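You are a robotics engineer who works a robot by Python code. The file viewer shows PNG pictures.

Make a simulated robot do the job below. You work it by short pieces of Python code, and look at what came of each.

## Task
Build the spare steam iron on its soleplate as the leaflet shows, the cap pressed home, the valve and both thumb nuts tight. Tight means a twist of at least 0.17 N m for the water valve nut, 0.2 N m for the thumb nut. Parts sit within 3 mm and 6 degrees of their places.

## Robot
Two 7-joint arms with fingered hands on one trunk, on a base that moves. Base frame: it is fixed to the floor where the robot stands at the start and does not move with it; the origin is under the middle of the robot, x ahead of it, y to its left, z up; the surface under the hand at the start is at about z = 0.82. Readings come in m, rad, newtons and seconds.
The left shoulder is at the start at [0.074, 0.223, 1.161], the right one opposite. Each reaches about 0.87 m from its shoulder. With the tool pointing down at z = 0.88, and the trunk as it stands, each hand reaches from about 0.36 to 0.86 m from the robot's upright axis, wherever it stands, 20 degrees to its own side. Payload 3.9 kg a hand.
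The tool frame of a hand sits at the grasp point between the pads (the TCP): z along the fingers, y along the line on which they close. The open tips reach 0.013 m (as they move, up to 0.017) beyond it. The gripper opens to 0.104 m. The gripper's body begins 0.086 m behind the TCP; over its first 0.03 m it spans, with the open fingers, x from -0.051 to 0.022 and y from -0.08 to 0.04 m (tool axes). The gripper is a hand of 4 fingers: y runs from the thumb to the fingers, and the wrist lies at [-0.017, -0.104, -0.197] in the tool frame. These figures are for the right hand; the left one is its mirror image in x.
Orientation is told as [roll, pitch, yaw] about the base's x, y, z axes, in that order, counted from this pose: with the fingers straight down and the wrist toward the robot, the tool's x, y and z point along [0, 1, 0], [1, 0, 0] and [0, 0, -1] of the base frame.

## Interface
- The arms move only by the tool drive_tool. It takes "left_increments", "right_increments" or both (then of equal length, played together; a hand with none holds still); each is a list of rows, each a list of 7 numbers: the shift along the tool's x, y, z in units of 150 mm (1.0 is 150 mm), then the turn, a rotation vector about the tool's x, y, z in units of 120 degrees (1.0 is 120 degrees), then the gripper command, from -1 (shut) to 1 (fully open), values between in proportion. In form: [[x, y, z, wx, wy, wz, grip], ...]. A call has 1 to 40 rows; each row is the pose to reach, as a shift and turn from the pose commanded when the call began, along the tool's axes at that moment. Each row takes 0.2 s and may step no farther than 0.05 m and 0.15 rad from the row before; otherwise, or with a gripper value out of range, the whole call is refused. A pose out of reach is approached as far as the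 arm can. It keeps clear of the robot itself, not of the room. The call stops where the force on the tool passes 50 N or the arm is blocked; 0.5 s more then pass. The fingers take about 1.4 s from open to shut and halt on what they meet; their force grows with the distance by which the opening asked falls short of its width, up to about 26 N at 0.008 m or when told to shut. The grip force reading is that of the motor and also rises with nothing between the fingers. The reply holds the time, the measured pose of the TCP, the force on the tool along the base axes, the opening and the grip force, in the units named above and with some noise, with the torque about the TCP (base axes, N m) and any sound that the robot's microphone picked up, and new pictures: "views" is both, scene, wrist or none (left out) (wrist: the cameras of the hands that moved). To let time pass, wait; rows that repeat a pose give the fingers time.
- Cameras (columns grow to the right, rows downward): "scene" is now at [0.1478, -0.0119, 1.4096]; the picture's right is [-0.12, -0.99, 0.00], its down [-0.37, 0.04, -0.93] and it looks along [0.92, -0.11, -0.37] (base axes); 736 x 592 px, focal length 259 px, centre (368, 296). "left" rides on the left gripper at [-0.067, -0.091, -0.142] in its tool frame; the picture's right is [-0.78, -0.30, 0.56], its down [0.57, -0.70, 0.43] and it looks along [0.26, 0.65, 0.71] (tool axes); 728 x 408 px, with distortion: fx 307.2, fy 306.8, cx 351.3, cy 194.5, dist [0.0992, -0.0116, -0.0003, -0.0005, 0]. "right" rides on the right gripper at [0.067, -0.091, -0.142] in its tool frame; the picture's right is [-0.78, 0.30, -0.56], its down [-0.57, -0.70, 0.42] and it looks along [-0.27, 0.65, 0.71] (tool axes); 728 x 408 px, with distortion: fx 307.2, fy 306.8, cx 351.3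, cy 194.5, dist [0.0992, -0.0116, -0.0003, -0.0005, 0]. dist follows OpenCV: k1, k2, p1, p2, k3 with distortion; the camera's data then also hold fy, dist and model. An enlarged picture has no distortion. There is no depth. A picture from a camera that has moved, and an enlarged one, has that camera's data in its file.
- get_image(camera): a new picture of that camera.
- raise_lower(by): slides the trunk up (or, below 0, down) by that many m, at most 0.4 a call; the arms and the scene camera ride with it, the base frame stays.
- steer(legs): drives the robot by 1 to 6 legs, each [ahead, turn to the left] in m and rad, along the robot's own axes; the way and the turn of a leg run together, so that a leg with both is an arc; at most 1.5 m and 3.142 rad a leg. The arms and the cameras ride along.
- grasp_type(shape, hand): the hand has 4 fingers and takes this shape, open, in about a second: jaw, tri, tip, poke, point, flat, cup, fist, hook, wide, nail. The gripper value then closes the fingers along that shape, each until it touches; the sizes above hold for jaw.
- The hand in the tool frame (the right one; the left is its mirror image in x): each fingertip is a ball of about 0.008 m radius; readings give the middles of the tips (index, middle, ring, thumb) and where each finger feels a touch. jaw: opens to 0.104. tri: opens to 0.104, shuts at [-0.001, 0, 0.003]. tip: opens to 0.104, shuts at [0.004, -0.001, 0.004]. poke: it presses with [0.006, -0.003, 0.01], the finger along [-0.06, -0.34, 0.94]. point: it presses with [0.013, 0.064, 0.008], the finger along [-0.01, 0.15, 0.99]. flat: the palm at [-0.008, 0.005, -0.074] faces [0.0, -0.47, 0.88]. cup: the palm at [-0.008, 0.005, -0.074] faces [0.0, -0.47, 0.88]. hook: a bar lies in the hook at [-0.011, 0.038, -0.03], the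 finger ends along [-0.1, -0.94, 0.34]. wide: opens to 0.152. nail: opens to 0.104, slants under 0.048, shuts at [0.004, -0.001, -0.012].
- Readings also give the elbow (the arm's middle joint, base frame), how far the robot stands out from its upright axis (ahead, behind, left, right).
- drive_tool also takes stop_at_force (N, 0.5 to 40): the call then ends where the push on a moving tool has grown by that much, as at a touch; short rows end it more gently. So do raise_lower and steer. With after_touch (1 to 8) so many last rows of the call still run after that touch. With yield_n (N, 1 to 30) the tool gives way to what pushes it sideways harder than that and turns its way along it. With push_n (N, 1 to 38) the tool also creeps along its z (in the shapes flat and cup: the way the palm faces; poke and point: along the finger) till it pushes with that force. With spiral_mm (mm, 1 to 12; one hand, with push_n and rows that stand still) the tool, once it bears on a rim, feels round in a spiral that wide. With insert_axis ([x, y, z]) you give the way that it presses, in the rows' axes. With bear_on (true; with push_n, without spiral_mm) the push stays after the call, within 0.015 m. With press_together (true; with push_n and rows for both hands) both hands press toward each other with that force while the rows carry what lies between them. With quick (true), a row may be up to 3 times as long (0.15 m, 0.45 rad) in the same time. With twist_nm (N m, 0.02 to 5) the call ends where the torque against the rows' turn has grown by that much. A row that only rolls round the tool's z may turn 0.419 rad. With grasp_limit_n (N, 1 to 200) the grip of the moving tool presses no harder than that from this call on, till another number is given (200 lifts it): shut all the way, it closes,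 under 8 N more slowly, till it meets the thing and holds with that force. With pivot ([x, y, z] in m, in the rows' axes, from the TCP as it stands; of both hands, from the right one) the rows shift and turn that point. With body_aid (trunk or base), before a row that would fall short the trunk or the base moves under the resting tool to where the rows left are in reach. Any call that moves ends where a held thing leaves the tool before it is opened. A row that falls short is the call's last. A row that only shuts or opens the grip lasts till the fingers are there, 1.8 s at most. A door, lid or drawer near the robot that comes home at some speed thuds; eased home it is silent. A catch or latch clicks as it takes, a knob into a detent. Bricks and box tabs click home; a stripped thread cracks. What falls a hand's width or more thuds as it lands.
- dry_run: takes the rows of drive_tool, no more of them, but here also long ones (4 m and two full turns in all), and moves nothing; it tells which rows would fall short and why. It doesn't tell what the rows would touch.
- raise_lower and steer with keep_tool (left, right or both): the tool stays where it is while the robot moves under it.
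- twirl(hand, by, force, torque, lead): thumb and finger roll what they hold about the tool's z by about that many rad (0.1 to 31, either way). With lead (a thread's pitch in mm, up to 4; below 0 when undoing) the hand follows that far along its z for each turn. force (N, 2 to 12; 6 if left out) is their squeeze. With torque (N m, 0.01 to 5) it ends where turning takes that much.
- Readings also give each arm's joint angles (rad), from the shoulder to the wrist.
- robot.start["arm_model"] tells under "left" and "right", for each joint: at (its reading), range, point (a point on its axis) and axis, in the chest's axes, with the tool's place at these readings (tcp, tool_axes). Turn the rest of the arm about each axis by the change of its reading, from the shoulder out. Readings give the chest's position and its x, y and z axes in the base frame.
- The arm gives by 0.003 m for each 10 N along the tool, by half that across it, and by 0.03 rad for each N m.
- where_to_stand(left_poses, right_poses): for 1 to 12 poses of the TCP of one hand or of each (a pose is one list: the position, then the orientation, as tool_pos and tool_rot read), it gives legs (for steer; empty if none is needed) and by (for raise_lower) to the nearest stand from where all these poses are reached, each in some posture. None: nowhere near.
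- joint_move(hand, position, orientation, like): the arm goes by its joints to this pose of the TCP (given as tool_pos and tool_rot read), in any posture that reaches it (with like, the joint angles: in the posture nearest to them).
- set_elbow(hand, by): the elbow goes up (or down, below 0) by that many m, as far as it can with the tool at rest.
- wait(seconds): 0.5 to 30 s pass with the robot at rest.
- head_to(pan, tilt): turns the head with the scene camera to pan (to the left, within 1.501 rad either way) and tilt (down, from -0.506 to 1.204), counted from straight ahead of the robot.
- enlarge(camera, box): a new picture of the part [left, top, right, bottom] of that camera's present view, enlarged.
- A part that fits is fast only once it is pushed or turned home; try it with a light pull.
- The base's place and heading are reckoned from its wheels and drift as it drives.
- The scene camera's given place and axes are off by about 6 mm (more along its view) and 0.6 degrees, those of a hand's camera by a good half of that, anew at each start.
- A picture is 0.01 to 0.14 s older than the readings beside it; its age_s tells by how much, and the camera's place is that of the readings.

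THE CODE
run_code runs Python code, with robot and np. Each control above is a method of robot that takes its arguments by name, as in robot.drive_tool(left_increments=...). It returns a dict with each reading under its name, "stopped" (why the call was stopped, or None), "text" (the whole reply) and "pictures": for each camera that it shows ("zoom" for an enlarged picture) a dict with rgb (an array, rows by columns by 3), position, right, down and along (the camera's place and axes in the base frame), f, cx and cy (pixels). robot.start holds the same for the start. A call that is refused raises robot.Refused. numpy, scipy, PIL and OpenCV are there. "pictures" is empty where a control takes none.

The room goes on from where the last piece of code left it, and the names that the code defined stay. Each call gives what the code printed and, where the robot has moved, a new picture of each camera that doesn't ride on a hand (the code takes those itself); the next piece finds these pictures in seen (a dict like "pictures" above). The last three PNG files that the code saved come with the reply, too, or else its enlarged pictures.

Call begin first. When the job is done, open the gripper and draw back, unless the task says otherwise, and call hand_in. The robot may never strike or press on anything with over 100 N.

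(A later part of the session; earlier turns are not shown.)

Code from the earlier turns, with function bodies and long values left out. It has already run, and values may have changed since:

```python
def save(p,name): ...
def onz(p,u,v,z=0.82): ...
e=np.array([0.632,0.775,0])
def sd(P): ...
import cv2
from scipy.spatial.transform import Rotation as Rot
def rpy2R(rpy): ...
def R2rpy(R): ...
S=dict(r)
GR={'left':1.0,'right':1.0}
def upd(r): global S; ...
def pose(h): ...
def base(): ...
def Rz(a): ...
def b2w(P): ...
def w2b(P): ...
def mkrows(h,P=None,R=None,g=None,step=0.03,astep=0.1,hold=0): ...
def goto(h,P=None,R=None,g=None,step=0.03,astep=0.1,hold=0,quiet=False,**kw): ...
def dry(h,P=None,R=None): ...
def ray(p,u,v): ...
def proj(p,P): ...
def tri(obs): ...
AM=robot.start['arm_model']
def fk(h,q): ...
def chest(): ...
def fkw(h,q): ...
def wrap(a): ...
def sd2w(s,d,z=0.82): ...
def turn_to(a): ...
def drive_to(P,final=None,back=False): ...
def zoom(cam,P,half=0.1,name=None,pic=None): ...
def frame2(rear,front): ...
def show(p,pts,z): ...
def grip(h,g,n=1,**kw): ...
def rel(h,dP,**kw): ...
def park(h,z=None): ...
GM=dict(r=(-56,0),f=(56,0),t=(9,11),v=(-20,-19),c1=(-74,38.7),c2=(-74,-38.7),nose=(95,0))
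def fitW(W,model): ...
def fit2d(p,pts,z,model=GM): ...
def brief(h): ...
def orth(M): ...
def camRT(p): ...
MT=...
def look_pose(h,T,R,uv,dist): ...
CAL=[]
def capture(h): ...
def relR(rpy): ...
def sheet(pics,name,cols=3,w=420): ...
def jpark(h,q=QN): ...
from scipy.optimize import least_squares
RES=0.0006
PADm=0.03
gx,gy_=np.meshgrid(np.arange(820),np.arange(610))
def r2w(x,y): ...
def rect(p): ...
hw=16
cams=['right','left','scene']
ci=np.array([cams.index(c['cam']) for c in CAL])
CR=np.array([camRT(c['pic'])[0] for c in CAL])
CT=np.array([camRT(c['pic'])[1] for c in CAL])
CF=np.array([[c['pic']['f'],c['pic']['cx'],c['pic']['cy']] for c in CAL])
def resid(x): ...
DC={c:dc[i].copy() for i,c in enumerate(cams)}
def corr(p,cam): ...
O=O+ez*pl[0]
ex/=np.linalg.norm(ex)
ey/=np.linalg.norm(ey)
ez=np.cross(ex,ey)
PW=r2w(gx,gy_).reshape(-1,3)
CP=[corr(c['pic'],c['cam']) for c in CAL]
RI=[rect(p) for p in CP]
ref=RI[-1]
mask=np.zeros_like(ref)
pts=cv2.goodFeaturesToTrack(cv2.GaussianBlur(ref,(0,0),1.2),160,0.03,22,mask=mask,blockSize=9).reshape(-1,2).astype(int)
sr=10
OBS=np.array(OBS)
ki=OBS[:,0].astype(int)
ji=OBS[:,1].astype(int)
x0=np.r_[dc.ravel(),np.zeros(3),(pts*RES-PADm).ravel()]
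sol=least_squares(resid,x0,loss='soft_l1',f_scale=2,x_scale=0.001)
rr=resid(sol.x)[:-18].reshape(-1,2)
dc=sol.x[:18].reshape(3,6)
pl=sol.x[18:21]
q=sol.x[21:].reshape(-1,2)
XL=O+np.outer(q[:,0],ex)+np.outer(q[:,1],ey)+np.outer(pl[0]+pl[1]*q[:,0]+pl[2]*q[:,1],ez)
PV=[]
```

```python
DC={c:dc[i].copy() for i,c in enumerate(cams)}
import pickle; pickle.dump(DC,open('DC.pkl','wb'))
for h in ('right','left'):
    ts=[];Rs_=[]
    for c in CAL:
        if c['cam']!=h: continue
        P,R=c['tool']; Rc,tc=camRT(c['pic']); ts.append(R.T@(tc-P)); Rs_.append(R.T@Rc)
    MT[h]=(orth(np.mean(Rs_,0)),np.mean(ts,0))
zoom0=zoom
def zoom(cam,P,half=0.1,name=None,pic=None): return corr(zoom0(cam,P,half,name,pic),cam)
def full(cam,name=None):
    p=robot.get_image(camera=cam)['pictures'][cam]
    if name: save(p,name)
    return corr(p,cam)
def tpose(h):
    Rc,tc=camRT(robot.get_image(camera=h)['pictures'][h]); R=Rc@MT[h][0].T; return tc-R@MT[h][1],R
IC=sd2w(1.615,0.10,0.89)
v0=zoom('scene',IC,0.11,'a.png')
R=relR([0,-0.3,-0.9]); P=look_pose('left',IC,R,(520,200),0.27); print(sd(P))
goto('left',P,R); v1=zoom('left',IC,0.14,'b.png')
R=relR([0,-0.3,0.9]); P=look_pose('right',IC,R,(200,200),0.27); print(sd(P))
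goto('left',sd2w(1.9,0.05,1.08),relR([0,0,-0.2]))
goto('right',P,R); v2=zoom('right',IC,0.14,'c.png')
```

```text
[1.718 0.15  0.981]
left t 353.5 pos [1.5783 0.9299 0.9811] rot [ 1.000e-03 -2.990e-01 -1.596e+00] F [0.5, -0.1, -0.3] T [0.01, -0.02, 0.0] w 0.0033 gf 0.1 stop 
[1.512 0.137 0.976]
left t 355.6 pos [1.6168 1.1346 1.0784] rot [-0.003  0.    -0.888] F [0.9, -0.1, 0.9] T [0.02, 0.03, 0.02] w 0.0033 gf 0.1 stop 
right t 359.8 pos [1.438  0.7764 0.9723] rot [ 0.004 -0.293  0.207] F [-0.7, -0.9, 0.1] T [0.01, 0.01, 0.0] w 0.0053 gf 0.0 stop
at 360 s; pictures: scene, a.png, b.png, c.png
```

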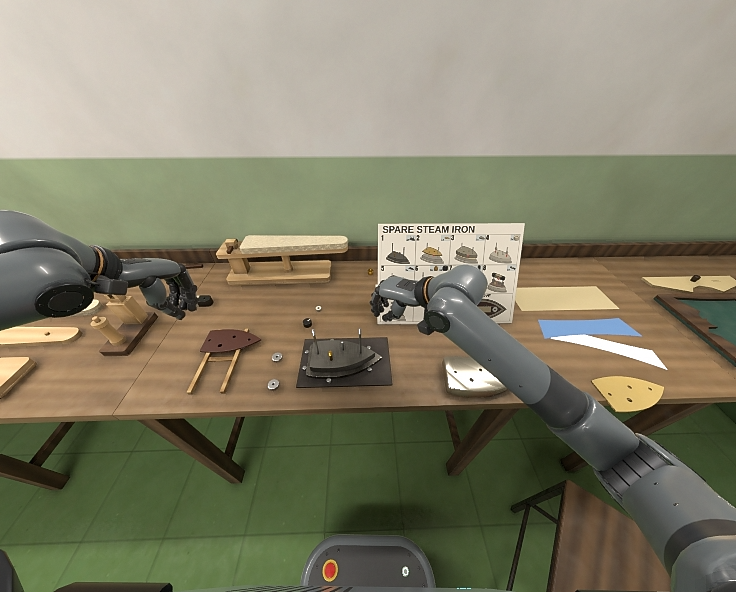

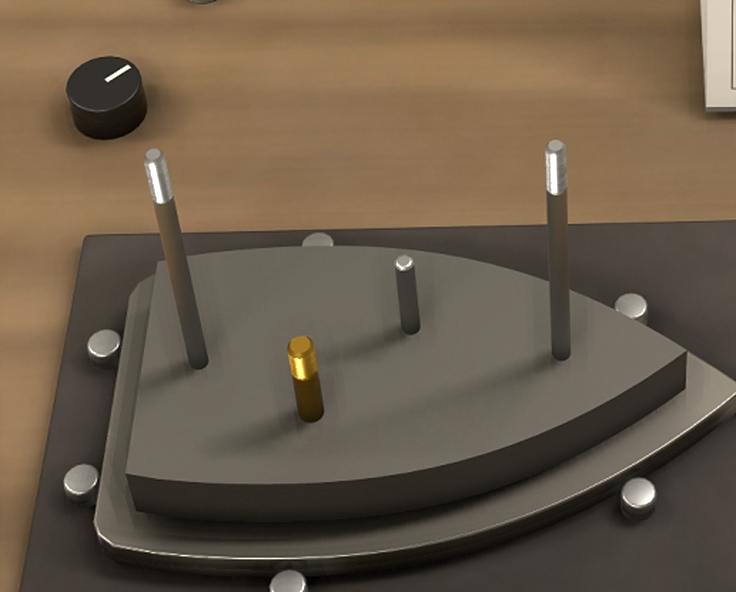

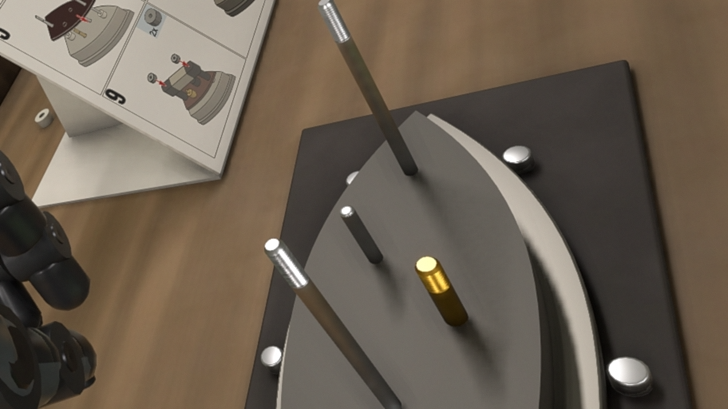

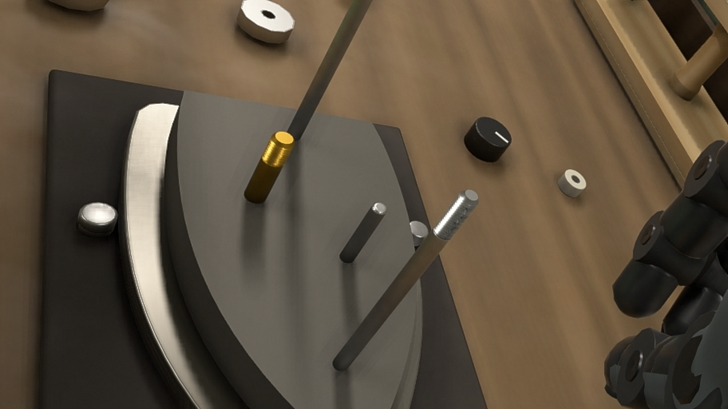

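```python
D=dict(r=[(v0,153,154),(v1,272,245)],f=[(v0,555.5,145),(v1,324,2),(v2,471,195)],t=[(v0,404,261),(v1,347,211),(v2,379,208)],v=[(v0,301,343),(v1,426,264),(v2,284,138)])
B=dict(f=[(v0,561,354),(v1,410,169),(v2,341,364)],t=[(v0,410,328),(v1,375,257),(v2,347,257)],v=[(v0,311,413),(v1,457,317),(v2,255,196)])
TIP={};FOOT={}
for k,o in D.items(): TIP[k],res=tri(o); print('tip',k,TIP[k].round(4),res)
for k,o in B.items(): FOOT[k],res=tri(o); print('foot',k,FOOT[k].round(4),res)
ic,iy=fitW(TIP,GM); print(sd(ic),iy+np.pi)
for k in TIP: print(k,(Rz(-iy)@(TIP[k]-ic)*1000).round(1))
print(np.linalg.norm(TIP['r']-TIP['f']))
print('stud dia',20/v0['f']*np.linalg.norm(TIP['f']-v0['position']),'valve',27/v0['f']*np.linalg.norm(TIP['v']-v0['position']))
print(tri([(v0,686,352),(v1,416,111)]),tri([(v0,126,473),(v2,180,91)]))
```

```text
tip r [1.5147 0.9299 0.9584] [0.0001, 0.0001]
tip f [1.4474 0.84   0.9578] [0.0002, 0.0001, 0.0002]
tip t [1.4845 0.8709 0.8914] [0.0005, 0.0003, 0.0003]
tip v [1.4781 0.9119 0.8929] [0.0003, 0.0003, 0.0003]
foot f [1.4471 0.8399 0.8585] [0.0008, 0.0005, 0.0004]
foot t [1.4845 0.8709 0.8582] [0.0008, 0.0004, 0.0004]
foot v [1.4779 0.9122 0.8578] [0.0005, 0.0004, 0.0006]
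c [1.4811 0.8848] yaw -2.2141 scale 1.0014 res mm [0.3 0.1 0.1 0.4]
[1.622 0.103 0.925] 0.9275296801142869
r [-56.3  -0.2  33.3]
f [56.1 -0.1 32.7]
t [  9.1  11.  -33.8]
v [-19.9 -18.7 -32.2]
0.11232091451594718
stud dia 0.0056499727911523065 valve 0.008175878138441776
(array([1.42379186, 0.80950447, 0.85786043]), [0.0003, 0.0003]) (array([1.49452804, 0.96687062, 0.8571704 ]), [0.0007, 0.0007])
at 360 s; pictures: none, as the robot has not moved
```

```python
def ik(h,P,R,n=12,q0=None,ch=None,seed=0):
    c,C=chest() if ch is None else ch
    Pl=C.T@(np.array(P)-c); Rl=C.T@R; lim=np.array(AM[h]['range']); mid=lim.mean(1); half=(lim[:,1]-lim[:,0])/2
    rng=np.random.default_rng(seed); out=[]
    for i in range(n):
        s0=np.clip(q0,lim[:,0]+0.01,lim[:,1]-0.01) if (i==0 and q0 is not None) else mid+half*rng.uniform(-0.7,0.7,7)
        def f(q):
            p,Rr,_=fk(h,q); return np.r_[(p-Pl)*100,Rot.from_matrix(Rl.T@Rr).as_rotvec()*30,0.3*((q-mid)/half)**3]
        s_=least_squares(f,s0,bounds=(lim[:,0],lim[:,1]),max_nfev=60)
        if np.linalg.norm(s_.fun[:6])<0.2:
            mg=np.min(np.minimum(s_.x-lim[:,0],lim[:,1]-s_.x))
            if not any(np.abs(s_.x-o[1]).max()<0.25 for o in out): out.append((mg,s_.x,C@fk(h,s_.x)[2][3]+c))
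    out.sort(key=lambda o:-o[0]); return out
def pik(h,P,R,**k):
    o=ik(h,P,R,**k)
    for mg,q,el in o: print('  margin %.2f'%mg,q.round(2),'elbow',sd(el))
    if not o: print('  none')
    return o
IA=Rz(iy)[:,0]; IB=Rz(iy)[:,1]; UP=np.array([0,0,1.])
def IW(a,b,z): return np.array([ic[0],ic[1],0])+IA*a+IB*b+UP*z
def toI(P): return np.array([(P-ic)@IA,(P-ic)@IB,P[2]])
Rup=np.array([IA,-UP,IB]).T; print(np.linalg.det(Rup))
Rdn=np.array([-IA,UP,IB]).T
for nm,R in (('thumb top',Rup),('thumb below',Rdn)):
    print(nm,'pick'); pik('right',sd2w(0.9,-0.03,0.823),R)
    print(nm,'place hi'); pik('right',IW(-0.04,-0.03,0.97),R)
    print(nm,'place lo'); pik('right',IW(-0.04,-0.03,0.885),R)
```

```text
1.0
thumb top pick
  margin 0.76 [-0.2   0.36  0.96  1.21 -1.85  1.12 -1.43] elbow [ 1.197 -0.409  0.96 ]
  margin 0.75 [-0.4   0.59  0.58  1.19 -1.42  0.85 -1.41] elbow [ 1.15  -0.459  1.002]
  margin 0.71 [ 0.35  1.69 -1.51  1.25 -2.16 -0.65  0.77] elbow [ 1.031 -0.331  1.231]
  margin 0.61 [-0.54  0.85  0.24  1.22 -0.9   0.6  -1.54] elbow [ 1.106 -0.478  1.055]
  margin 0.54 [-0.61  0.93  0.32  1.58  1.81 -0.51  2.2 ] elbow [ 1.092 -0.486  1.082]
thumb top place hi
  margin 0.55 [ 1.9   0.15 -1.82  1.66 -2.27  1.3   2.14] elbow [ 1.42  -0.077  1.306]
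  margin 0.43 [ 1.44  0.28 -1.79  1.9   0.42 -1.58 -1.01] elbow [ 1.344 -0.06   1.185]
  margin 0.35 [ 0.68  0.12 -1.32  1.76 -0.25 -1.65 -1.7 ] elbow [ 1.335 -0.171  0.998]
  margin 0.24 [ 0.19 -0.16 -0.8   1.9   2.52  1.45  0.68] elbow [ 1.39  -0.295  0.946]
thumb top place lo
  margin 0.50 [ 0.55  0.1  -1.37  1.57 -0.38 -1.46 -1.62] elbow [ 1.333 -0.205  0.974]
  margin 0.48 [ 0.81  0.18 -1.56  1.62 -0.14 -1.52 -1.39] elbow [ 1.324 -0.145  1.021]
  margin 0.41 [ 1.69  0.03 -1.9   1.51 -2.45  1.3   2.18] elbow [ 1.431 -0.074  1.232]
  margin 0.29 [ 0.13 -0.11 -0.83  1.75  2.49  1.26  0.82] elbow [ 1.374 -0.31   0.94 ]
thumb below pick
  none
thumb below place hi
  margin 0.52 [ 0.44  0.11 -1.23  1.18 -1.86 -1.44  2.11] elbow [ 1.323 -0.228  0.961]
  margin 0.47 [ 0.25  0.07 -1.17  1.55  1.14  1.27 -1.34] elbow [ 1.329 -0.281  0.941]
thumb below place lo
  margin 0.37 [ 0.45 -0.03 -1.28  0.76 -1.88 -1.58  2.36] elbow [ 1.367 -0.234  0.963]
  margin 0.35 [ 0.28 -0.05 -1.21  1.16  1.08  1.44 -1.11] elbow [ 1.365 -0.278  0.946]
at 360 s; pictures: none, as the robot has not moved
```

```python
goto('right',sd2w(1.3,0.02,1.0),relR([0,0,0]),quiet=True)
Gs=onz(full('scene'),628,393,0.824); print(sd(Gs))
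R=relR([0,0,-0.3]); P=look_pose('right',Gs,R,(200,230),0.27); print(sd(P))
goto('right',P,R); print(S['right_joint angles'])
ga=zoom('right',Gs,0.15,'a.png'); gs=zoom('scene',Gs,0.13,'b.png')
```

```text
[0.899 0.016 0.824]
[ 0.826 -0.02   0.932]
right t 366.2 pos [0.8847 0.3449 0.935 ] rot [-0.007  0.001 -0.984] F [0.2, 0.0, 0.1] T [-0.02, 0.03, 0.0] w 0.0053 gf 0.0 stop 
[-0.099, 0.902, 0.625, 1.454, 0.949, -1.253, -0.232]
at 366 s; pictures: scene, a.png, b.png
```

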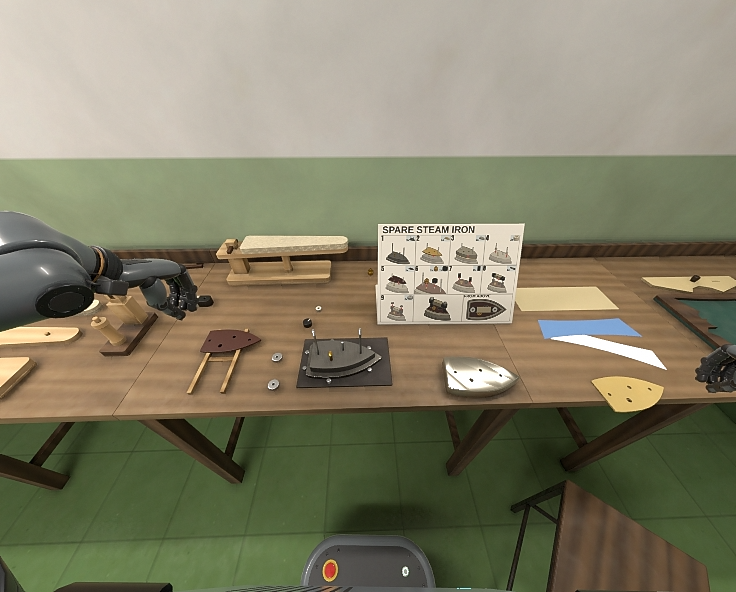

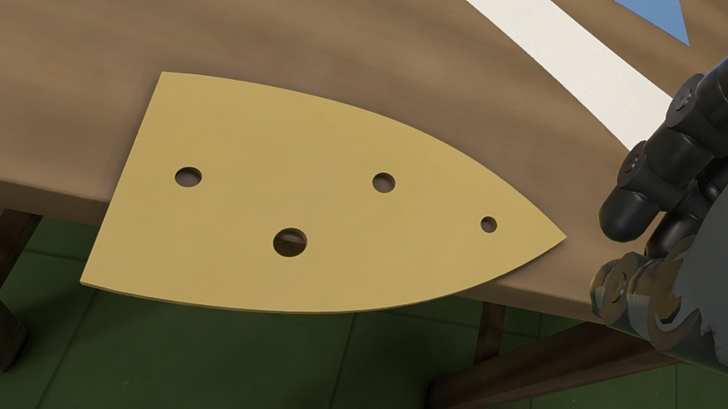

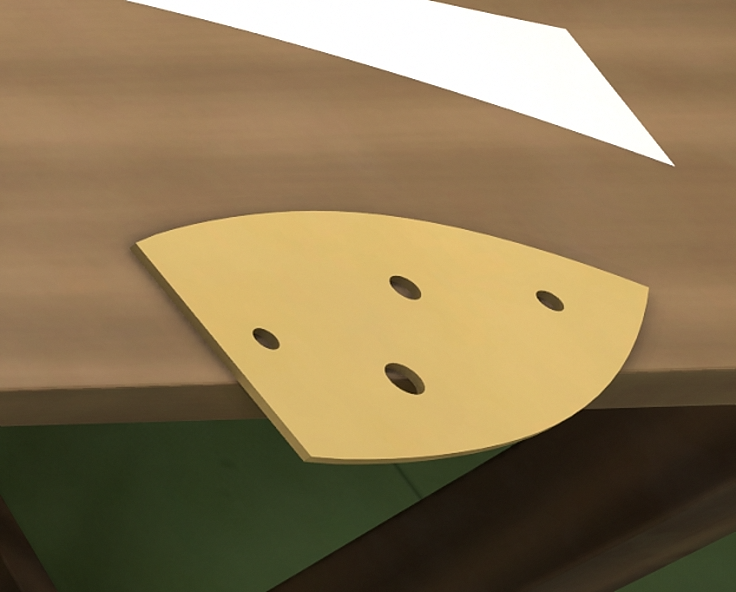

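```python
pa_=dict(r=(188.5,177),t=(384,182.5),v=(290.5,242),f=(489,224),c1=(162,72),c2=(81,282),nose=(566,238))
pb_=dict(r=(266,338.5),t=(405,287.5),v=(405,378.5),f=(550.5,300.5),c1=(136,243),c2=(309,457),nose=(649,288))
W={}
for k in pa_:
    W[k],res=tri([(ga,*pa_[k]),(gs,*pb_[k])]); print(k,W[k].round(4),res)
GM.update(r=(-56.15,0),f=(56.15,0),t=(9.1,11.1),v=(-19.9,-18.7))
gc,gy=fit2d(ga,{k:pa_[k] for k in 'rtvf'},0.824)
toG=lambda P:(Rz(-gy)@(P-gc)*1000).round(1)
for k in pa_: print(k,toG(onz(ga,*pa_[k],0.824)))
print('outline',[toG(onz(ga,*uv,0.824))[:2].tolist() for uv in [(150,298),(220,307),(290,310),(360,308),(430,298)]])
print('edge',[toG(onz(ga,*uv,0.82))[:2].tolist() for uv in [(0,181),(105,200),(490,279),(585,298)]],[toG(onz(gs,*uv,0.82))[:2].tolist() for uv in [(0,391),(230,383),(640,373),(735,369)]])
print([sd(onz(gs,*uv,0.82)) for uv in [(0,391),(735,369)]])
```

```text
r [0.9838 0.4203 0.8244] [0.0001, 0.0001]
t [0.9592 0.359  0.8242] [0.0, 0.0]
v [0.9488 0.3995 0.8245] [0.0, 0.0]
f [0.9253 0.3247 0.8244] [0.0, 0.0]
c1 [1.0263 0.4151 0.8244] [0.0001, 0.0001]
c2 [0.96   0.4558 0.8233] [0.0002, 0.0002]
nose [0.9042 0.2914 0.8244] [0.0003, 0.0003]
c [0.9546 0.3725] yaw -2.1197 scale 1.0009 res mm [0.1 0.  0.2 0.1]
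r [-56.1   0.1   0. ]
t [ 9.1 11.1  0. ]
v [-20.  -18.9   0. ]
f [56.2  0.1  0. ]
c1 [-73.9  39.1   0. ]
c2 [-73.8 -39.1   0. ]
nose [95.6 -0.9  0. ]
outline [[-55.8, -42.5], [-36.4, -43.9], [-15.4, -43.4], [7.7, -40.9], [33.5, -35.0]]
edge [[-102.4, -9.3], [-76.3, -10.9], [59.9, -23.6], [108.2, -27.9]] [[-158.0, -3.6], [-76.8, -11.2], [67.9, -26.2], [102.2, -29.1]]
[array([ 1.048, -0.007,  0.82 ]), array([0.787, 0.003, 0.82 ])]
at 366 s; pictures: none, as the robot has not moved
```

```python
GA=Rz(gy)[:,0]; GB=Rz(gy)[:,1]
def GW(a,b,z): return np.array([gc[0],gc[1],0])+GA*a+GB*b+UP*z
Rg=np.array([GA,-UP,GB]).T
goto('right',sd2w(0.92,-0.1,1.0),pose('right')[1],quiet=True)
upd(robot.grasp_type(shape='tri',hand='right')); grip('right',-0.6,1); print(S['right_fingertips'])
Pp=GW(-0.045,-0.13,0.93)
o=pik('right',Pp,Rg,q0=[-0.2,0.36,0.96,1.21,-1.85,1.12,-1.43])
def jmove(h,P,R,like=None):
    kw={} if like is None else dict(like=[float(x) for x in like])
    r=upd(robot.joint_move(hand=h,position=[float(x) for x in P],orientation=[float(x) for x in R2rpy(R)],**kw)); brief(h); print(S[h+'_joint angles'],sd(np.array(S[h+'_elbow']))); return r
print(R2rpy(Rg), np.abs(rpy2R(R2rpy(Rg))-Rg).max())
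```

```text
right t 370.8 pos [0.88   0.4672 0.9986] rot [-0.007  0.003 -0.984] F [0.3, 0.7, -0.7] T [0.01, -0.01, 0.02] w 0.0199 gf 0.1 stop 
   > right_mean force: [0.13, 0.02, 0.06]
[[0.0082, 0.0189, 0.0038], [-0.0113, 0.0167, 0.0038], [-0.0299, -0.0069, -0.0542], [0.0006, -0.0193, 0.0029]]
  margin 0.60 [-0.55  0.43  0.96  1.54 -1.57  1.25 -1.3 ] elbow [ 1.188 -0.51   1.004]
  margin 0.58 [-0.55  0.39  0.95  1.93  1.43 -1.27  2.22] elbow [ 1.199 -0.512  1.   ]
  margin 0.47 [-0.18  2.1  -1.19  1.57 -2.05 -0.9   0.7 ] elbow [ 1.055 -0.353  1.342]
  margin 0.12 [ 0.06  2.12 -1.52  1.94  1.3   0.86 -2.88] elbow [ 1.058 -0.367  1.349]
solution.py:74: UserWarning: Gimbal lock detected. Setting third angle to zero since it is not possible to uniquely determine all angles.
[-2.59266627  1.57079633  0.        ] 2.220446049250313e-16
at 371 s; pictures: scene
```

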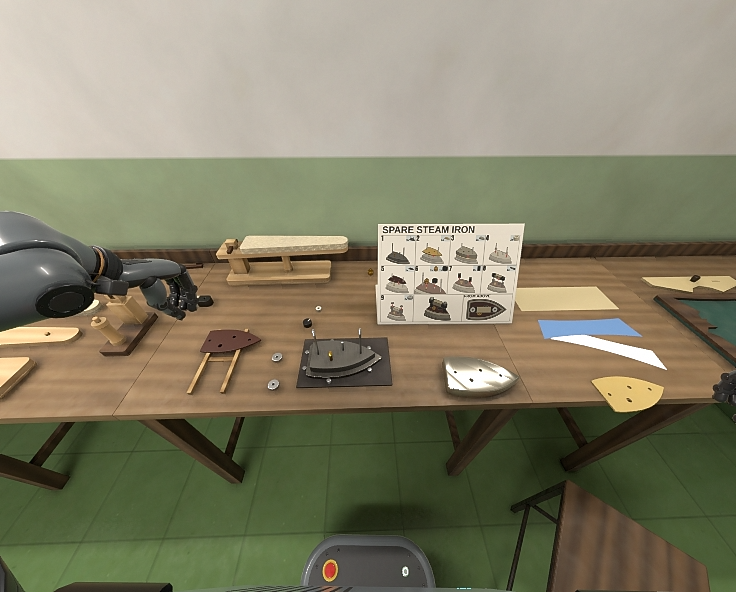

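```python
import warnings; warnings.filterwarnings('ignore')
pose0=pose
def pose(h): return tpose(h)
jmove('right',Pp,Rg,o[0][1])
p,R=pose('right'); print(p-Pp,Rot.from_matrix(R@Rg.T).as_rotvec())
def drypath(h,wps):
    p0,Rc=pose(h); rows=[]; pp,Rp=p0,Rc
    for P,R in wps:
        rows.append(list(Rc.T@(np.array(P)-p0)/0.15)+list(Rot.from_matrix(Rc.T@R).as_rotvec()/np.radians(120))+[GR[h]])
    r=robot.dry_run(**{h+'_increments':rows}); print(r['text']); return r
r=drypath('right',[(GW(-0.045,-0.1,0.822),Rg),(GW(-0.045,-0.031,0.822),Rg),(GW(-0.045,-0.031,1.0),Rg),(IW(-0.045,-0.031,0.99),Rup),(IW(-0.045,-0.031,0.885),Rup),(IW(-0.045,-0.1,0.885),Rup)])
upd(robot.head_to(pan=-0.6,tilt=0.8))
```

```text
right t 375.3 pos [0.8667 0.4789 0.9291] rot [ 1.73   1.568 -1.965] F [0.5, 0.1, -0.3] T [0.01, 0.02, 0.02] w 0.0201 gf 0.1 stop 
[-0.538, 0.421, 0.972, 1.545, -1.592, 1.262, -1.293] [ 1.191 -0.507  1.001]
[-3.73700391e-04  6.13240114e-05  1.12209027e-03] [-0.0010358  -0.00028256 -0.00291392]
right hand would fall short: row 4 (row 4: joint 4 at its end (1 is at the shoulder); short by 0.37 m and 0.052 rad; another posture of the arm reaches the last pose; with body_aid the robot looks for a place from which the rows are in reach)
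right fingertips at the last pose, as now bent (base frame): [[1.425, 0.974, 0.865], [1.437, 0.989, 0.866], [1.402, 1.039, 0.891], [1.429, 0.981, 0.903]]
at 377 s; pictures: scene
```

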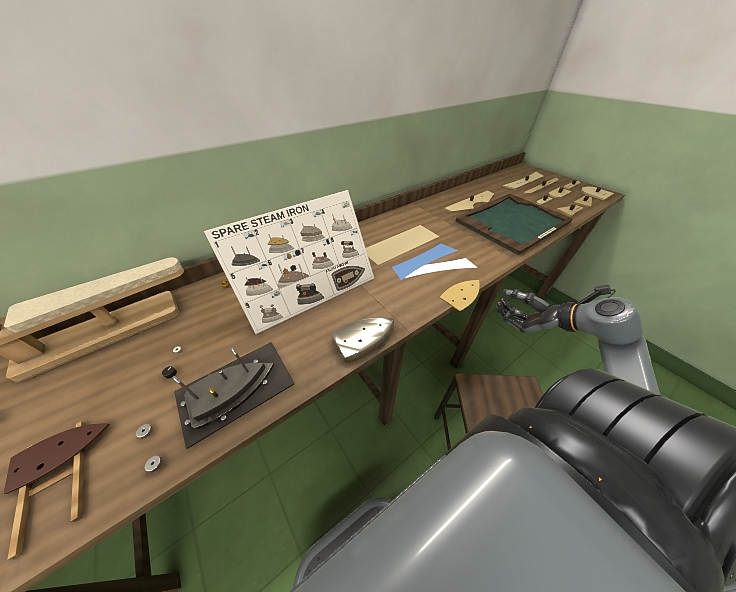

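```python
for zc,dm in [(0.94,0.1),(0.92,0.12)]:
    r=drypath('right',[(GW(-0.045,-0.1,0.822),Rg),(GW(-0.045,-0.031,0.822),Rg),(sd2w(0.95,dm,zc),Rg),(sd2w(1.2,dm,zc),Rup),(sd2w(1.4,dm,zc),Rup),(sd2w(1.48,dm,0.99),Rup),(IW(-0.045,-0.031,0.99),Rup),(IW(-0.045,-0.031,0.885),Rup),(IW(-0.045,-0.1,0.885),Rup)])
```

```text
every row is in reach
right fingertips at the last pose, as now bent (base frame): [[1.425, 0.974, 0.865], [1.437, 0.989, 0.867], [1.401, 1.039, 0.892], [1.429, 0.981, 0.903]]
every row is in reach
right fingertips at the last pose, as now bent (base frame): [[1.425, 0.974, 0.865], [1.437, 0.989, 0.867], [1.401, 1.039, 0.892], [1.429, 0.981, 0.903]]
at 377 s; pictures: scene
```

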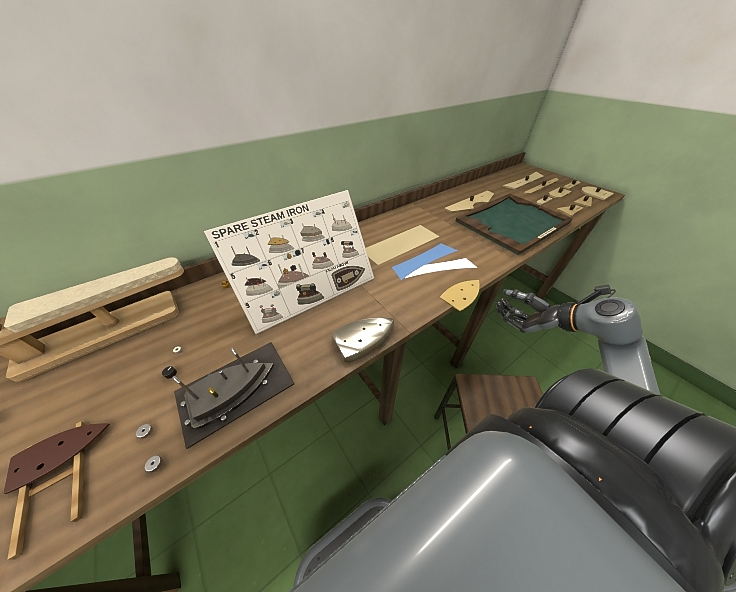

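```python
def fine(h,P,R,tol=0.0003,n=3,**kw):
    for i in range(n):
        p,Rc=pose(h)
        if np.linalg.norm(p-P)<tol and np.linalg.norm(Rot.from_matrix(Rc.T@R).as_rotvec())<0.002: break
        r=goto(h,P,R,quiet=True,**kw)
        if r['stopped']: break
    p,Rc=pose(h); print(h,'err mm',((p-P)*1000).round(1),'mrad',(Rot.from_matrix(Rc@R.T).as_rotvec()*1000).round(1),'F',S[h+'_ft_force'])
goto('right',GW(-0.045,-0.085,0.823),Rg,quiet=True)
fine('right',GW(-0.045,-0.065,0.8225),Rg)
z=zoom('scene',GW(-0.04,-0.04,0.822),0.08,'a.png'); w=full('right','b.png')
```

```text
right err mm [-0.4  0.8  1.1] mrad [ 5.   1.1 -3.1] F [0.2, 0.3, -1.3]
at 380 s; pictures: scene, a.png, b.png
```

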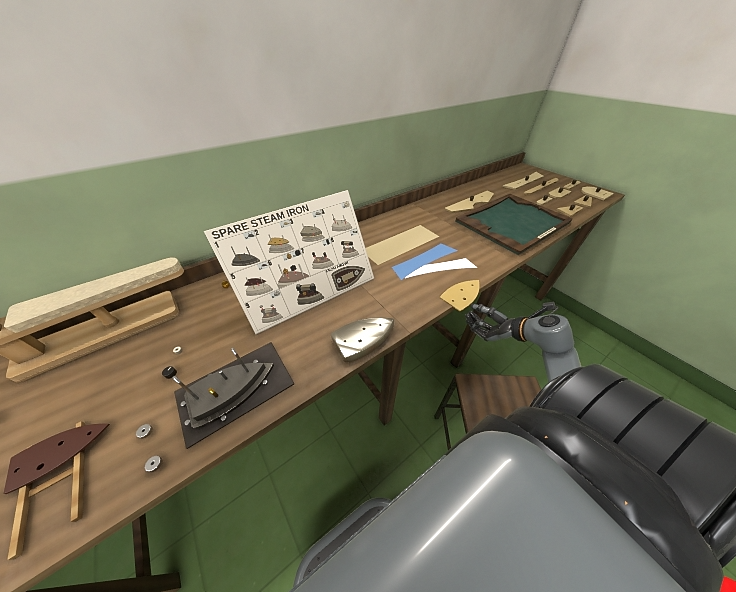

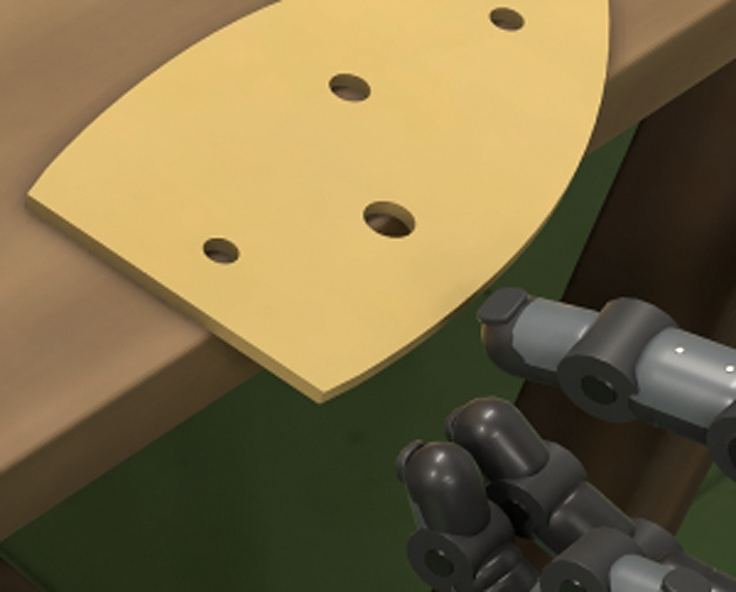

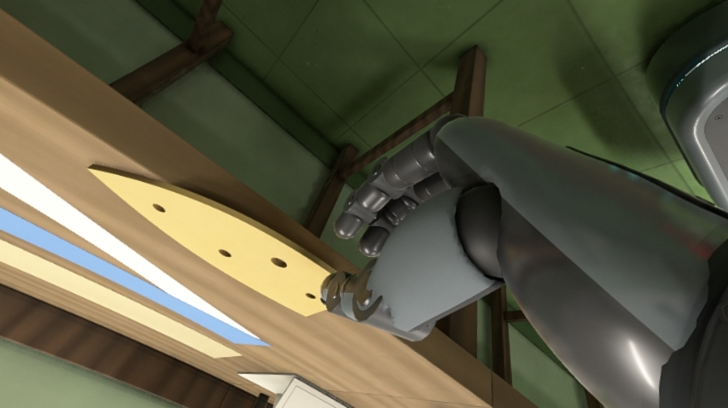

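```python
def nudge(h,d,w=(0,0,0),hold=1,**kw):
    p,R=pose(h)
    row=list(R.T@np.array(d,float)/0.15)+list(R.T@np.array(w,float)/np.radians(120))+[GR[h]]
    return upd(robot.drive_tool(**{h+'_increments':[row]*(1+hold)},**kw))
def blob(p,uv,rad=14,dark=True):
    g=cv2.cvtColor(np.asarray(p['rgb']).astype(np.uint8),cv2.COLOR_RGB2GRAY).astype(float)
    u,v=int(round(uv[0])),int(round(uv[1])); w=g[v-rad:v+rad+1,u-rad:u+rad+1]
    bg=np.median(np.r_[w[0],w[-1],w[:,0],w[:,-1]]); m=np.clip((bg-w)/(0.25*bg)-0.4,0,1)
    yy,xx=np.mgrid[-rad:rad+1,-rad:rad+1]; return u+(m*xx).sum()/m.sum(),v+(m*yy).sum()/m.sum()
Hv=GW(-0.0199,-0.0187,0.824)
def pixerr():
    z=zoom('right',Hv,0.05); uv=proj(z,Hv); b=blob(z,uv,45); return ((np.array(b)-uv)/z['f']*np.linalg.norm(Hv-z['position'])*1000).round(2)
p0_,R0_=pose('right')
for i,d in enumerate([(0,0,0),(0,0,-0.0005),(0,0,-0.0005),(0,0,-0.0005),(0,0,0.0005),(0,0,0.0005),(0,0,0)]):
    nudge('right',d); p,R=pose('right')
    print(d,((p-p0_)*1000).round(2),(Rot.from_matrix(R@R0_.T).as_rotvec()*1000).round(1),((pose0('right')[0]-p0_)*1000).round(1),pixerr())
```

```text
(0, 0, 0) [-0.11  0.03  0.08] [-0.2  0.1  0.3] [ 0.1 -1.  -3.5] [-0.83  2.28]
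(0, 0, -0.0005) [-0.11  0.02  0.18] [-0.4  0.1  0.4] [ 0.1 -1.  -3.4] [-0.78  2.31]
(0, 0, -0.0005) [ 0.76  0.52 -1.4 ] [ 0.5 -0.1  3. ] [-0.5 -2.5 -3.8] [0.22 2.5 ]
(0, 0, -0.0005) [ 0.77  0.61 -1.38] [ 0.9 -0.2  2.7] [-0.4 -2.5 -3.8] [0.24 2.55]
(0, 0, 0.0005) [ 0.76  0.61 -1.48] [ 0.9 -0.2  2.7] [-0.4 -2.5 -3.8] [0.25 2.5 ]
(0, 0, 0.0005) [ 0.76  0.61 -1.38] [ 0.9 -0.2  2.7] [-0.4 -2.5 -3.8] [0.22 2.58]
(0, 0, 0) [ 0.75  0.6  -1.4 ] [ 0.9 -0.1  2.7] [-0.5 -2.5 -3.8] [0.23 2.56]
at 383 s; pictures: scene, 489_zoom.png, 494_zoom.png, 499_zoom.png
```

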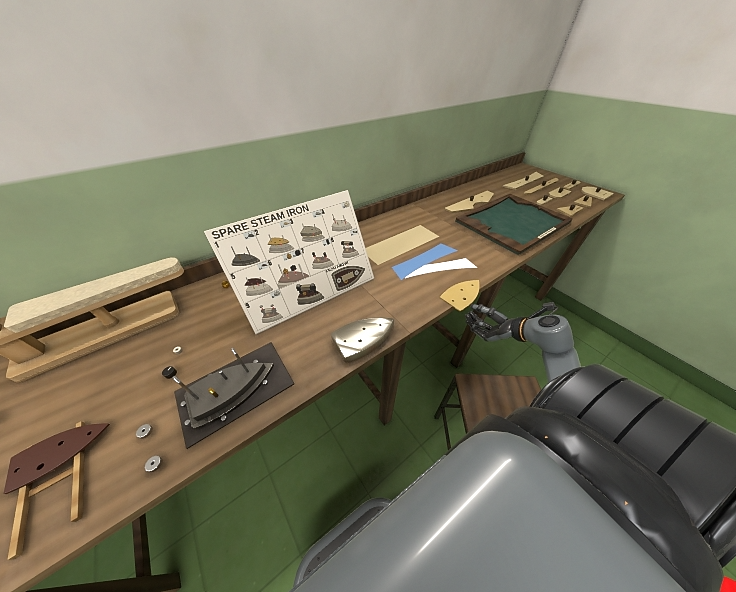

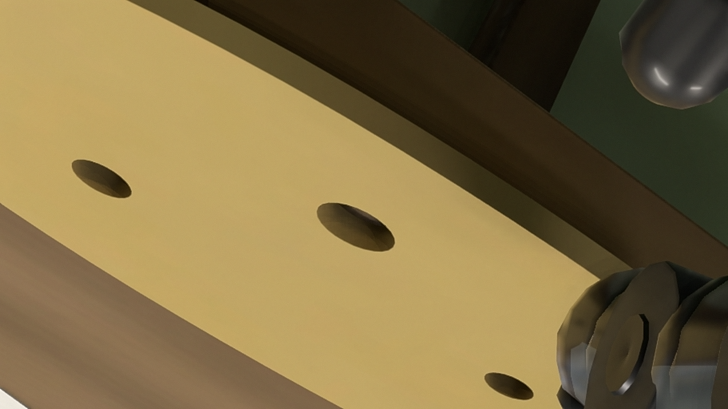

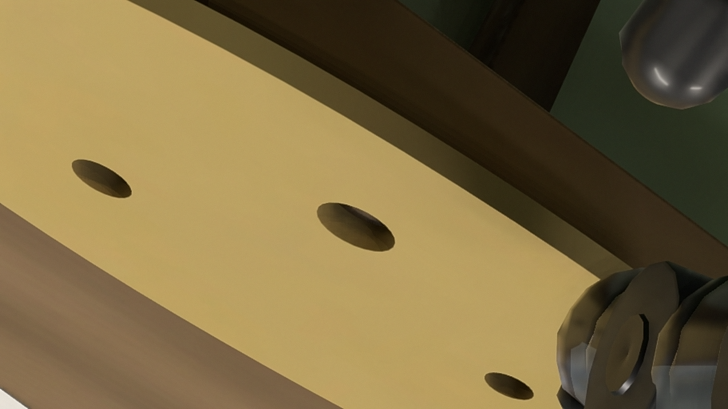

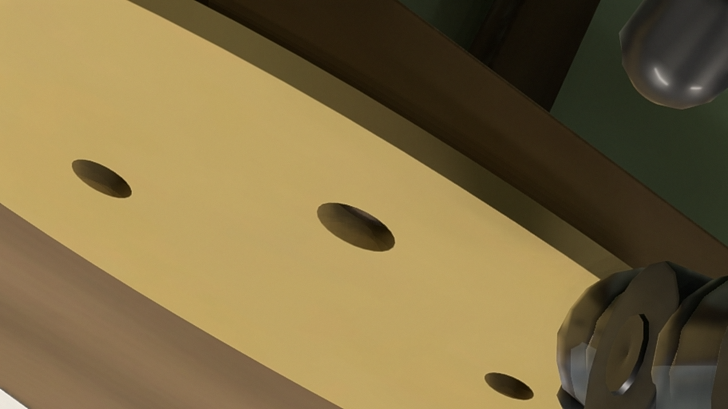

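```python
EST={}
def reset_est(h):
    P,R=pose0(h); EST[h]=[P,R,1]
def pose(h):
    if h not in EST: reset_est(h)
    return EST[h][0].copy(),EST[h][1].copy()
def send(h,rows,**kw):
    P,R=pose(h)
    r=upd(robot.drive_tool(**{h+'_increments':[[float(x) for x in w] for w in rows]},**kw))
    GR[h]=rows[-1][6]
    last=np.array(rows[-1]); Pp=P+R@last[:3]*0.15; Rp=R@Rot.from_rotvec(last[3:6]*np.radians(120)).as_matrix()
    Pm,Rm=pose0(h); dw=Rot.from_matrix(Rm@Rp.T).as_rotvec()
    if r['stopped'] or any(k in kw for k in ('push_n','yield_n','spiral_mm')) or np.linalg.norm(Pm-Pp)>0.005 or np.linalg.norm(dw)>0.03: reset_est(h)
    else:
        moved=np.linalg.norm(last[:3])*0.15; n=EST[h][2]
        if moved>0.1: n=min(n,1)
        if moved>0.0015 or np.linalg.norm(last[3:6])>0.005:
            n=min(n+1,6); K=1/n
            EST[h]=[Pp+K*(Pm-Pp),Rot.from_rotvec(K*dw).as_matrix()@Rp,n]
        else: EST[h]=[Pp,Rp,n]
    return r
def goto(h,P=None,R=None,g=None,step=0.03,astep=0.1,hold=0,quiet=False,**kw):
    rows=mkrows(h,P,R,g,step,astep,hold)
    if len(rows)>40:
        r=send(h,rows[:30],**kw)
        if r['stopped']: brief(h); return r
        return goto(h,P,R,g,step,astep,hold,quiet,**kw)
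    r=send(h,rows,**kw)
    if not quiet or r['stopped'] or 'out of reach' in r['text']: brief(h)
    return r
def grip(h,g,n=1,**kw):
    r=send(h,[[0,0,0,0,0,0,g]]*n,**kw); brief(h); return r
def rel(h,dP,**kw):
    p,R=pose(h); return goto(h,p+np.array(dP),R,**kw)
def jmove(h,P,R,like=None):
    kw={} if like is None else dict(like=[float(x) for x in like])
    r=upd(robot.joint_move(hand=h,position=[float(x) for x in P],orientation=[float(x) for x in R2rpy(R)],**kw)); reset_est(h); brief(h); print(S[h+'_joint angles'],sd(np.array(S[h+'_elbow']))); return r
def reset_all(): reset_est('left'); reset_est('right')
reset_all()
goto('right',GW(-0.045,-0.055,0.8222),Rg)
goto('right',GW(-0.045,-0.031,0.8222),Rg,step=0.004,stop_at_force=2)
z=zoom('scene',GW(-0.04,-0.03,0.822),0.08,'a.png'); w=zoom('right',GW(-0.03,-0.02,0.822),0.07,'b.png')
```

```text
right t 383.9 pos [0.9301 0.4418 0.8231] rot [ 0.775  1.566 -2.909] F [0.4, 0.1, -0.6] T [-0.01, 0.01, 0.0] w 0.0201 gf 0.0 stop 
right t 385.6 pos [0.952  0.4265 0.8213] rot [ 0.656  1.567 -3.031] F [-0.3, -0.4, -0.2] T [-0.04, 0.01, -0.01] w 0.0201 gf 0.0 stop
at 386 s; pictures: scene, a.png, b.png
```

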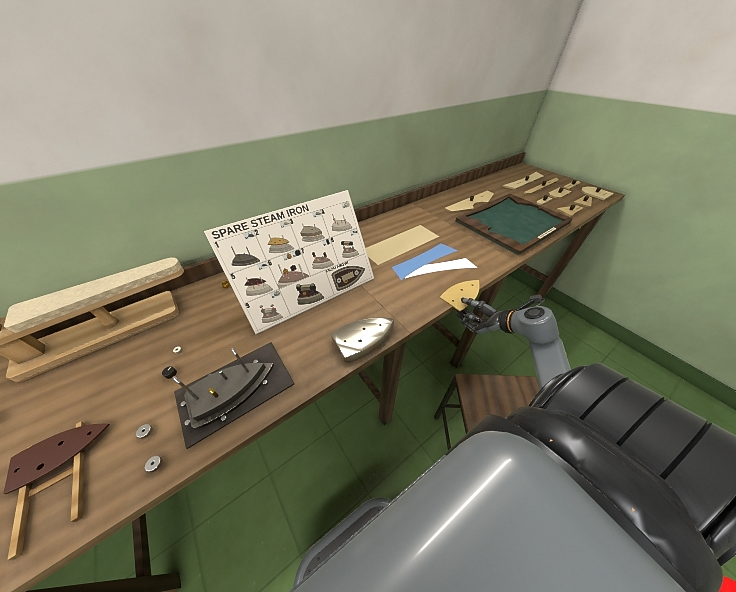

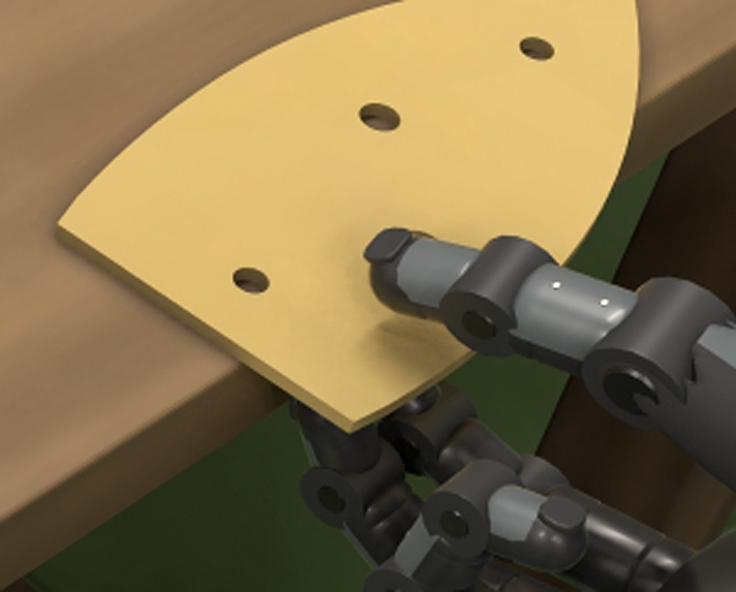

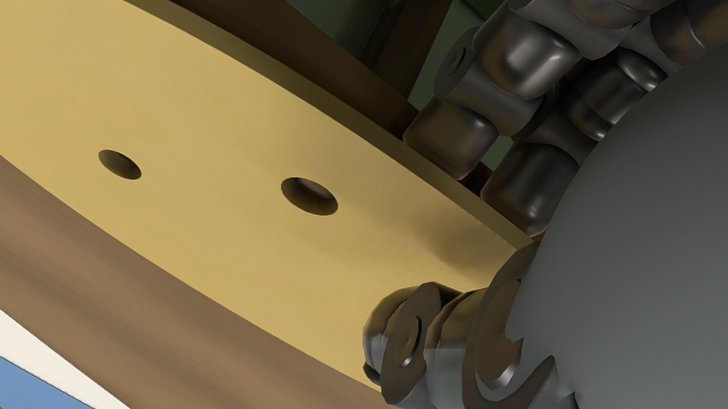

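```python
grip('right',-1,3,grasp_limit_n=22); print(S['right_fingertips'])
z=zoom('scene',GW(-0.0,-0.0,0.822),0.12,'a.png')
p,R=pose('right')
goto('right',p+[0,0,0.02]+GB*0.0,R,step=0.005,hold=3); print(S['right_fingertips'])
z=zoom('scene',GW(-0.0,-0.0,0.84),0.12,'b.png'); w=zoom('right',GW(0.0,0,0.842),0.14,'c.png')
```

```text
right t 387.5 pos [0.9517 0.4266 0.8215] rot [ 0.774  1.564 -2.914] F [1.0, 0.0, -0.2] T [-0.01, 0.02, 0.0] w 0.0001 gf 21.7 stop 
   > right_mean force: [-0.1, 0.1, 0.0]
   > right_touch: [[0.0071, 0.002, 0.0039], [-0.0106, 0.001, 0.0035], -, [0.0003, -0.0019, 0.0033]]
[[0.0067, 0.0062, 0.0039], [-0.0107, 0.0076, 0.0024], [-0.0294, -0.0064, -0.0613], [-0.0004, -0.0082, 0.0025]]
right t 389.2 pos [0.9518 0.427  0.8408] rot [ 0.6    1.565 -3.089] F [0.0, 0.4, 0.0] T [0.06, 0.05, -0.01] w 0.0001 gf 22.0 stop 
   > right_mean force: [-0.05, 0.15, -0.29]
   > right_touch: [[0.0069, 0.0026, 0.0043], [-0.0116, 0.0005, 0.0022], -, [0.0004, -0.0016, 0.0029]]
[[0.0072, 0.0066, 0.0048], [-0.0106, 0.006, 0.0032], [-0.0302, -0.0043, -0.0637], [-0.0004, -0.0082, 0.0025]]
at 389 s; pictures: scene, a.png, b.png, c.png
```

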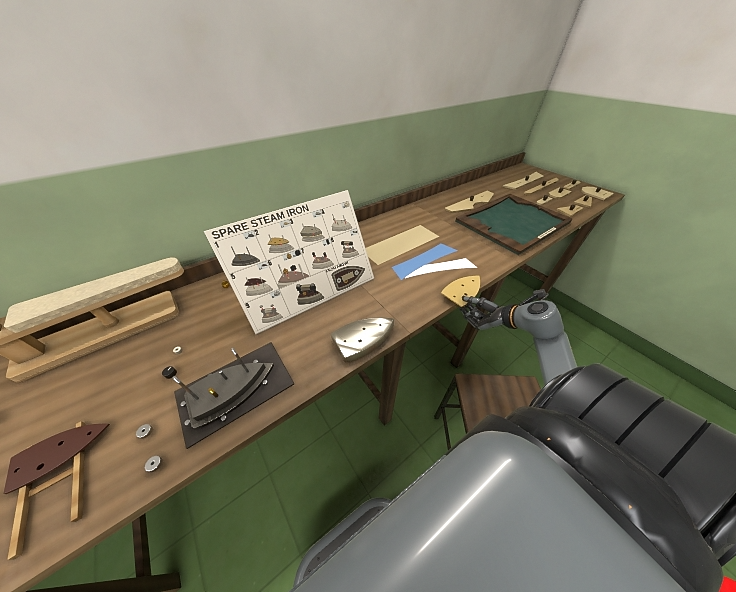

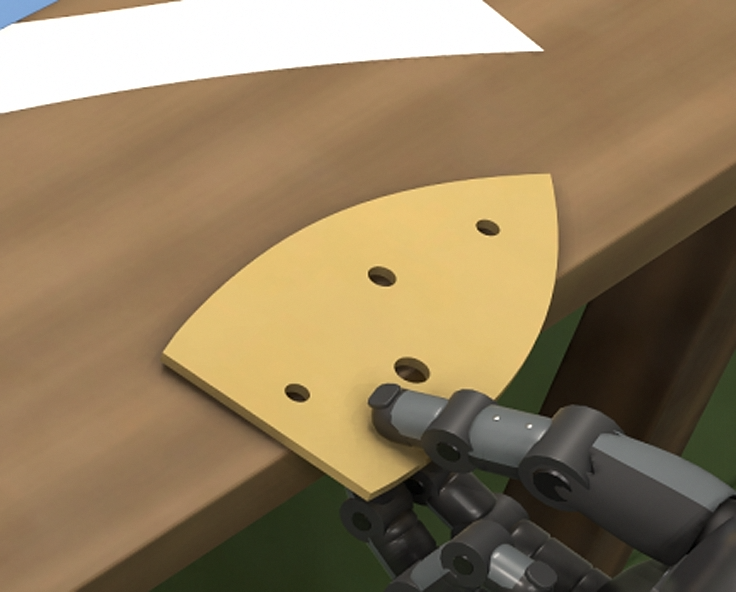

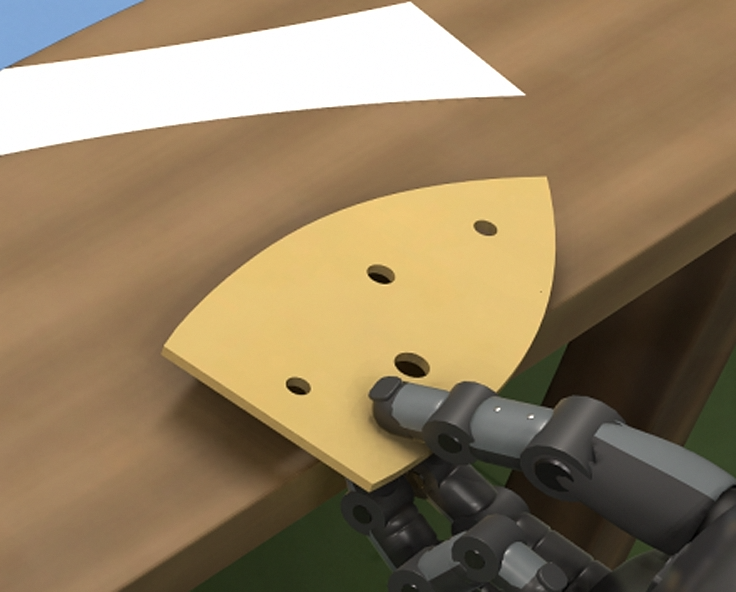

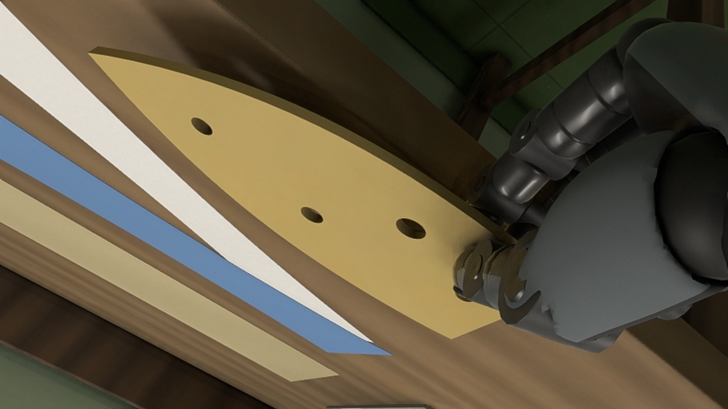

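```python
upd(robot.head_to(pan=0.05,tilt=0.8))
for P,R in [(GW(-0.045,-0.031,0.89),Rg),(sd2w(0.97,0.1,0.94),Rg),(sd2w(1.2,0.11,0.94),Rup),(sd2w(1.4,0.11,0.94),Rup),(sd2w(1.47,0.08,1.01),Rup),(IW(-0.045,-0.031,1.01),Rup)]:
    r=goto('right',P,R,step=0.02,quiet=True); print(S['right_joint angles'],sd(np.array(S['right_elbow'])))
    if r['stopped'] or 'out of reach' in r['text']: break
brief('right')
z=zoom('scene',IW(0,0,0.98),0.13,'a.png')
```

```text
[-0.332, 0.454, 0.827, 1.419, -1.731, 1.138, -1.255] [ 1.177 -0.443  0.982]
[-0.117, 0.571, 0.668, 1.422, -1.899, 1.079, -0.969] [ 1.148 -0.377  0.989]
[-0.248, 0.234, 0.342, 2.068, -2.536, 1.014, -0.337] [ 1.247 -0.415  0.942]
right t 399.1 pos [1.3213 0.6742 0.9428] rot [-0.998  1.564  1.502] F [-0.5, -0.2, -1.0] T [0.01, 0.0, 0.01] w 0.0001 gf 21.6 stop 
   > right_touch: [[0.0068, 0.0008, 0.0035], [-0.0111, 0.0013, 0.0034], -, [0.0001, -0.0019, 0.0029]]
   > right hand out of reach, approached as far as the arm can: row 9 (row 9: joint 5 at its end (1 is at the shoulder); short by 0.005 m and 0.0 rad)
[1.117, 1.288, -1.484, 2.243, -2.862, 1.054, 1.656] [ 1.082 -0.179  1.227]
right t 399.1 pos [1.3213 0.6742 0.9428] rot [-0.998  1.564  1.502] F [-0.5, -0.2, -1.0] T [0.01, 0.0, 0.01] w 0.0001 gf 21.6 stop 
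   > right_touch: [[0.0068, 0.0008, 0.0035], [-0.0111, 0.0013, 0.0034], -, [0.0001, -0.0019, 0.0029]]
   > right hand out of reach, approached as far as the arm can: row 9 (row 9: joint 5 at its end (1 is at the shoulder); short by 0.005 m and 0.0 rad)
at 399 s; pictures: scene, a.png
```

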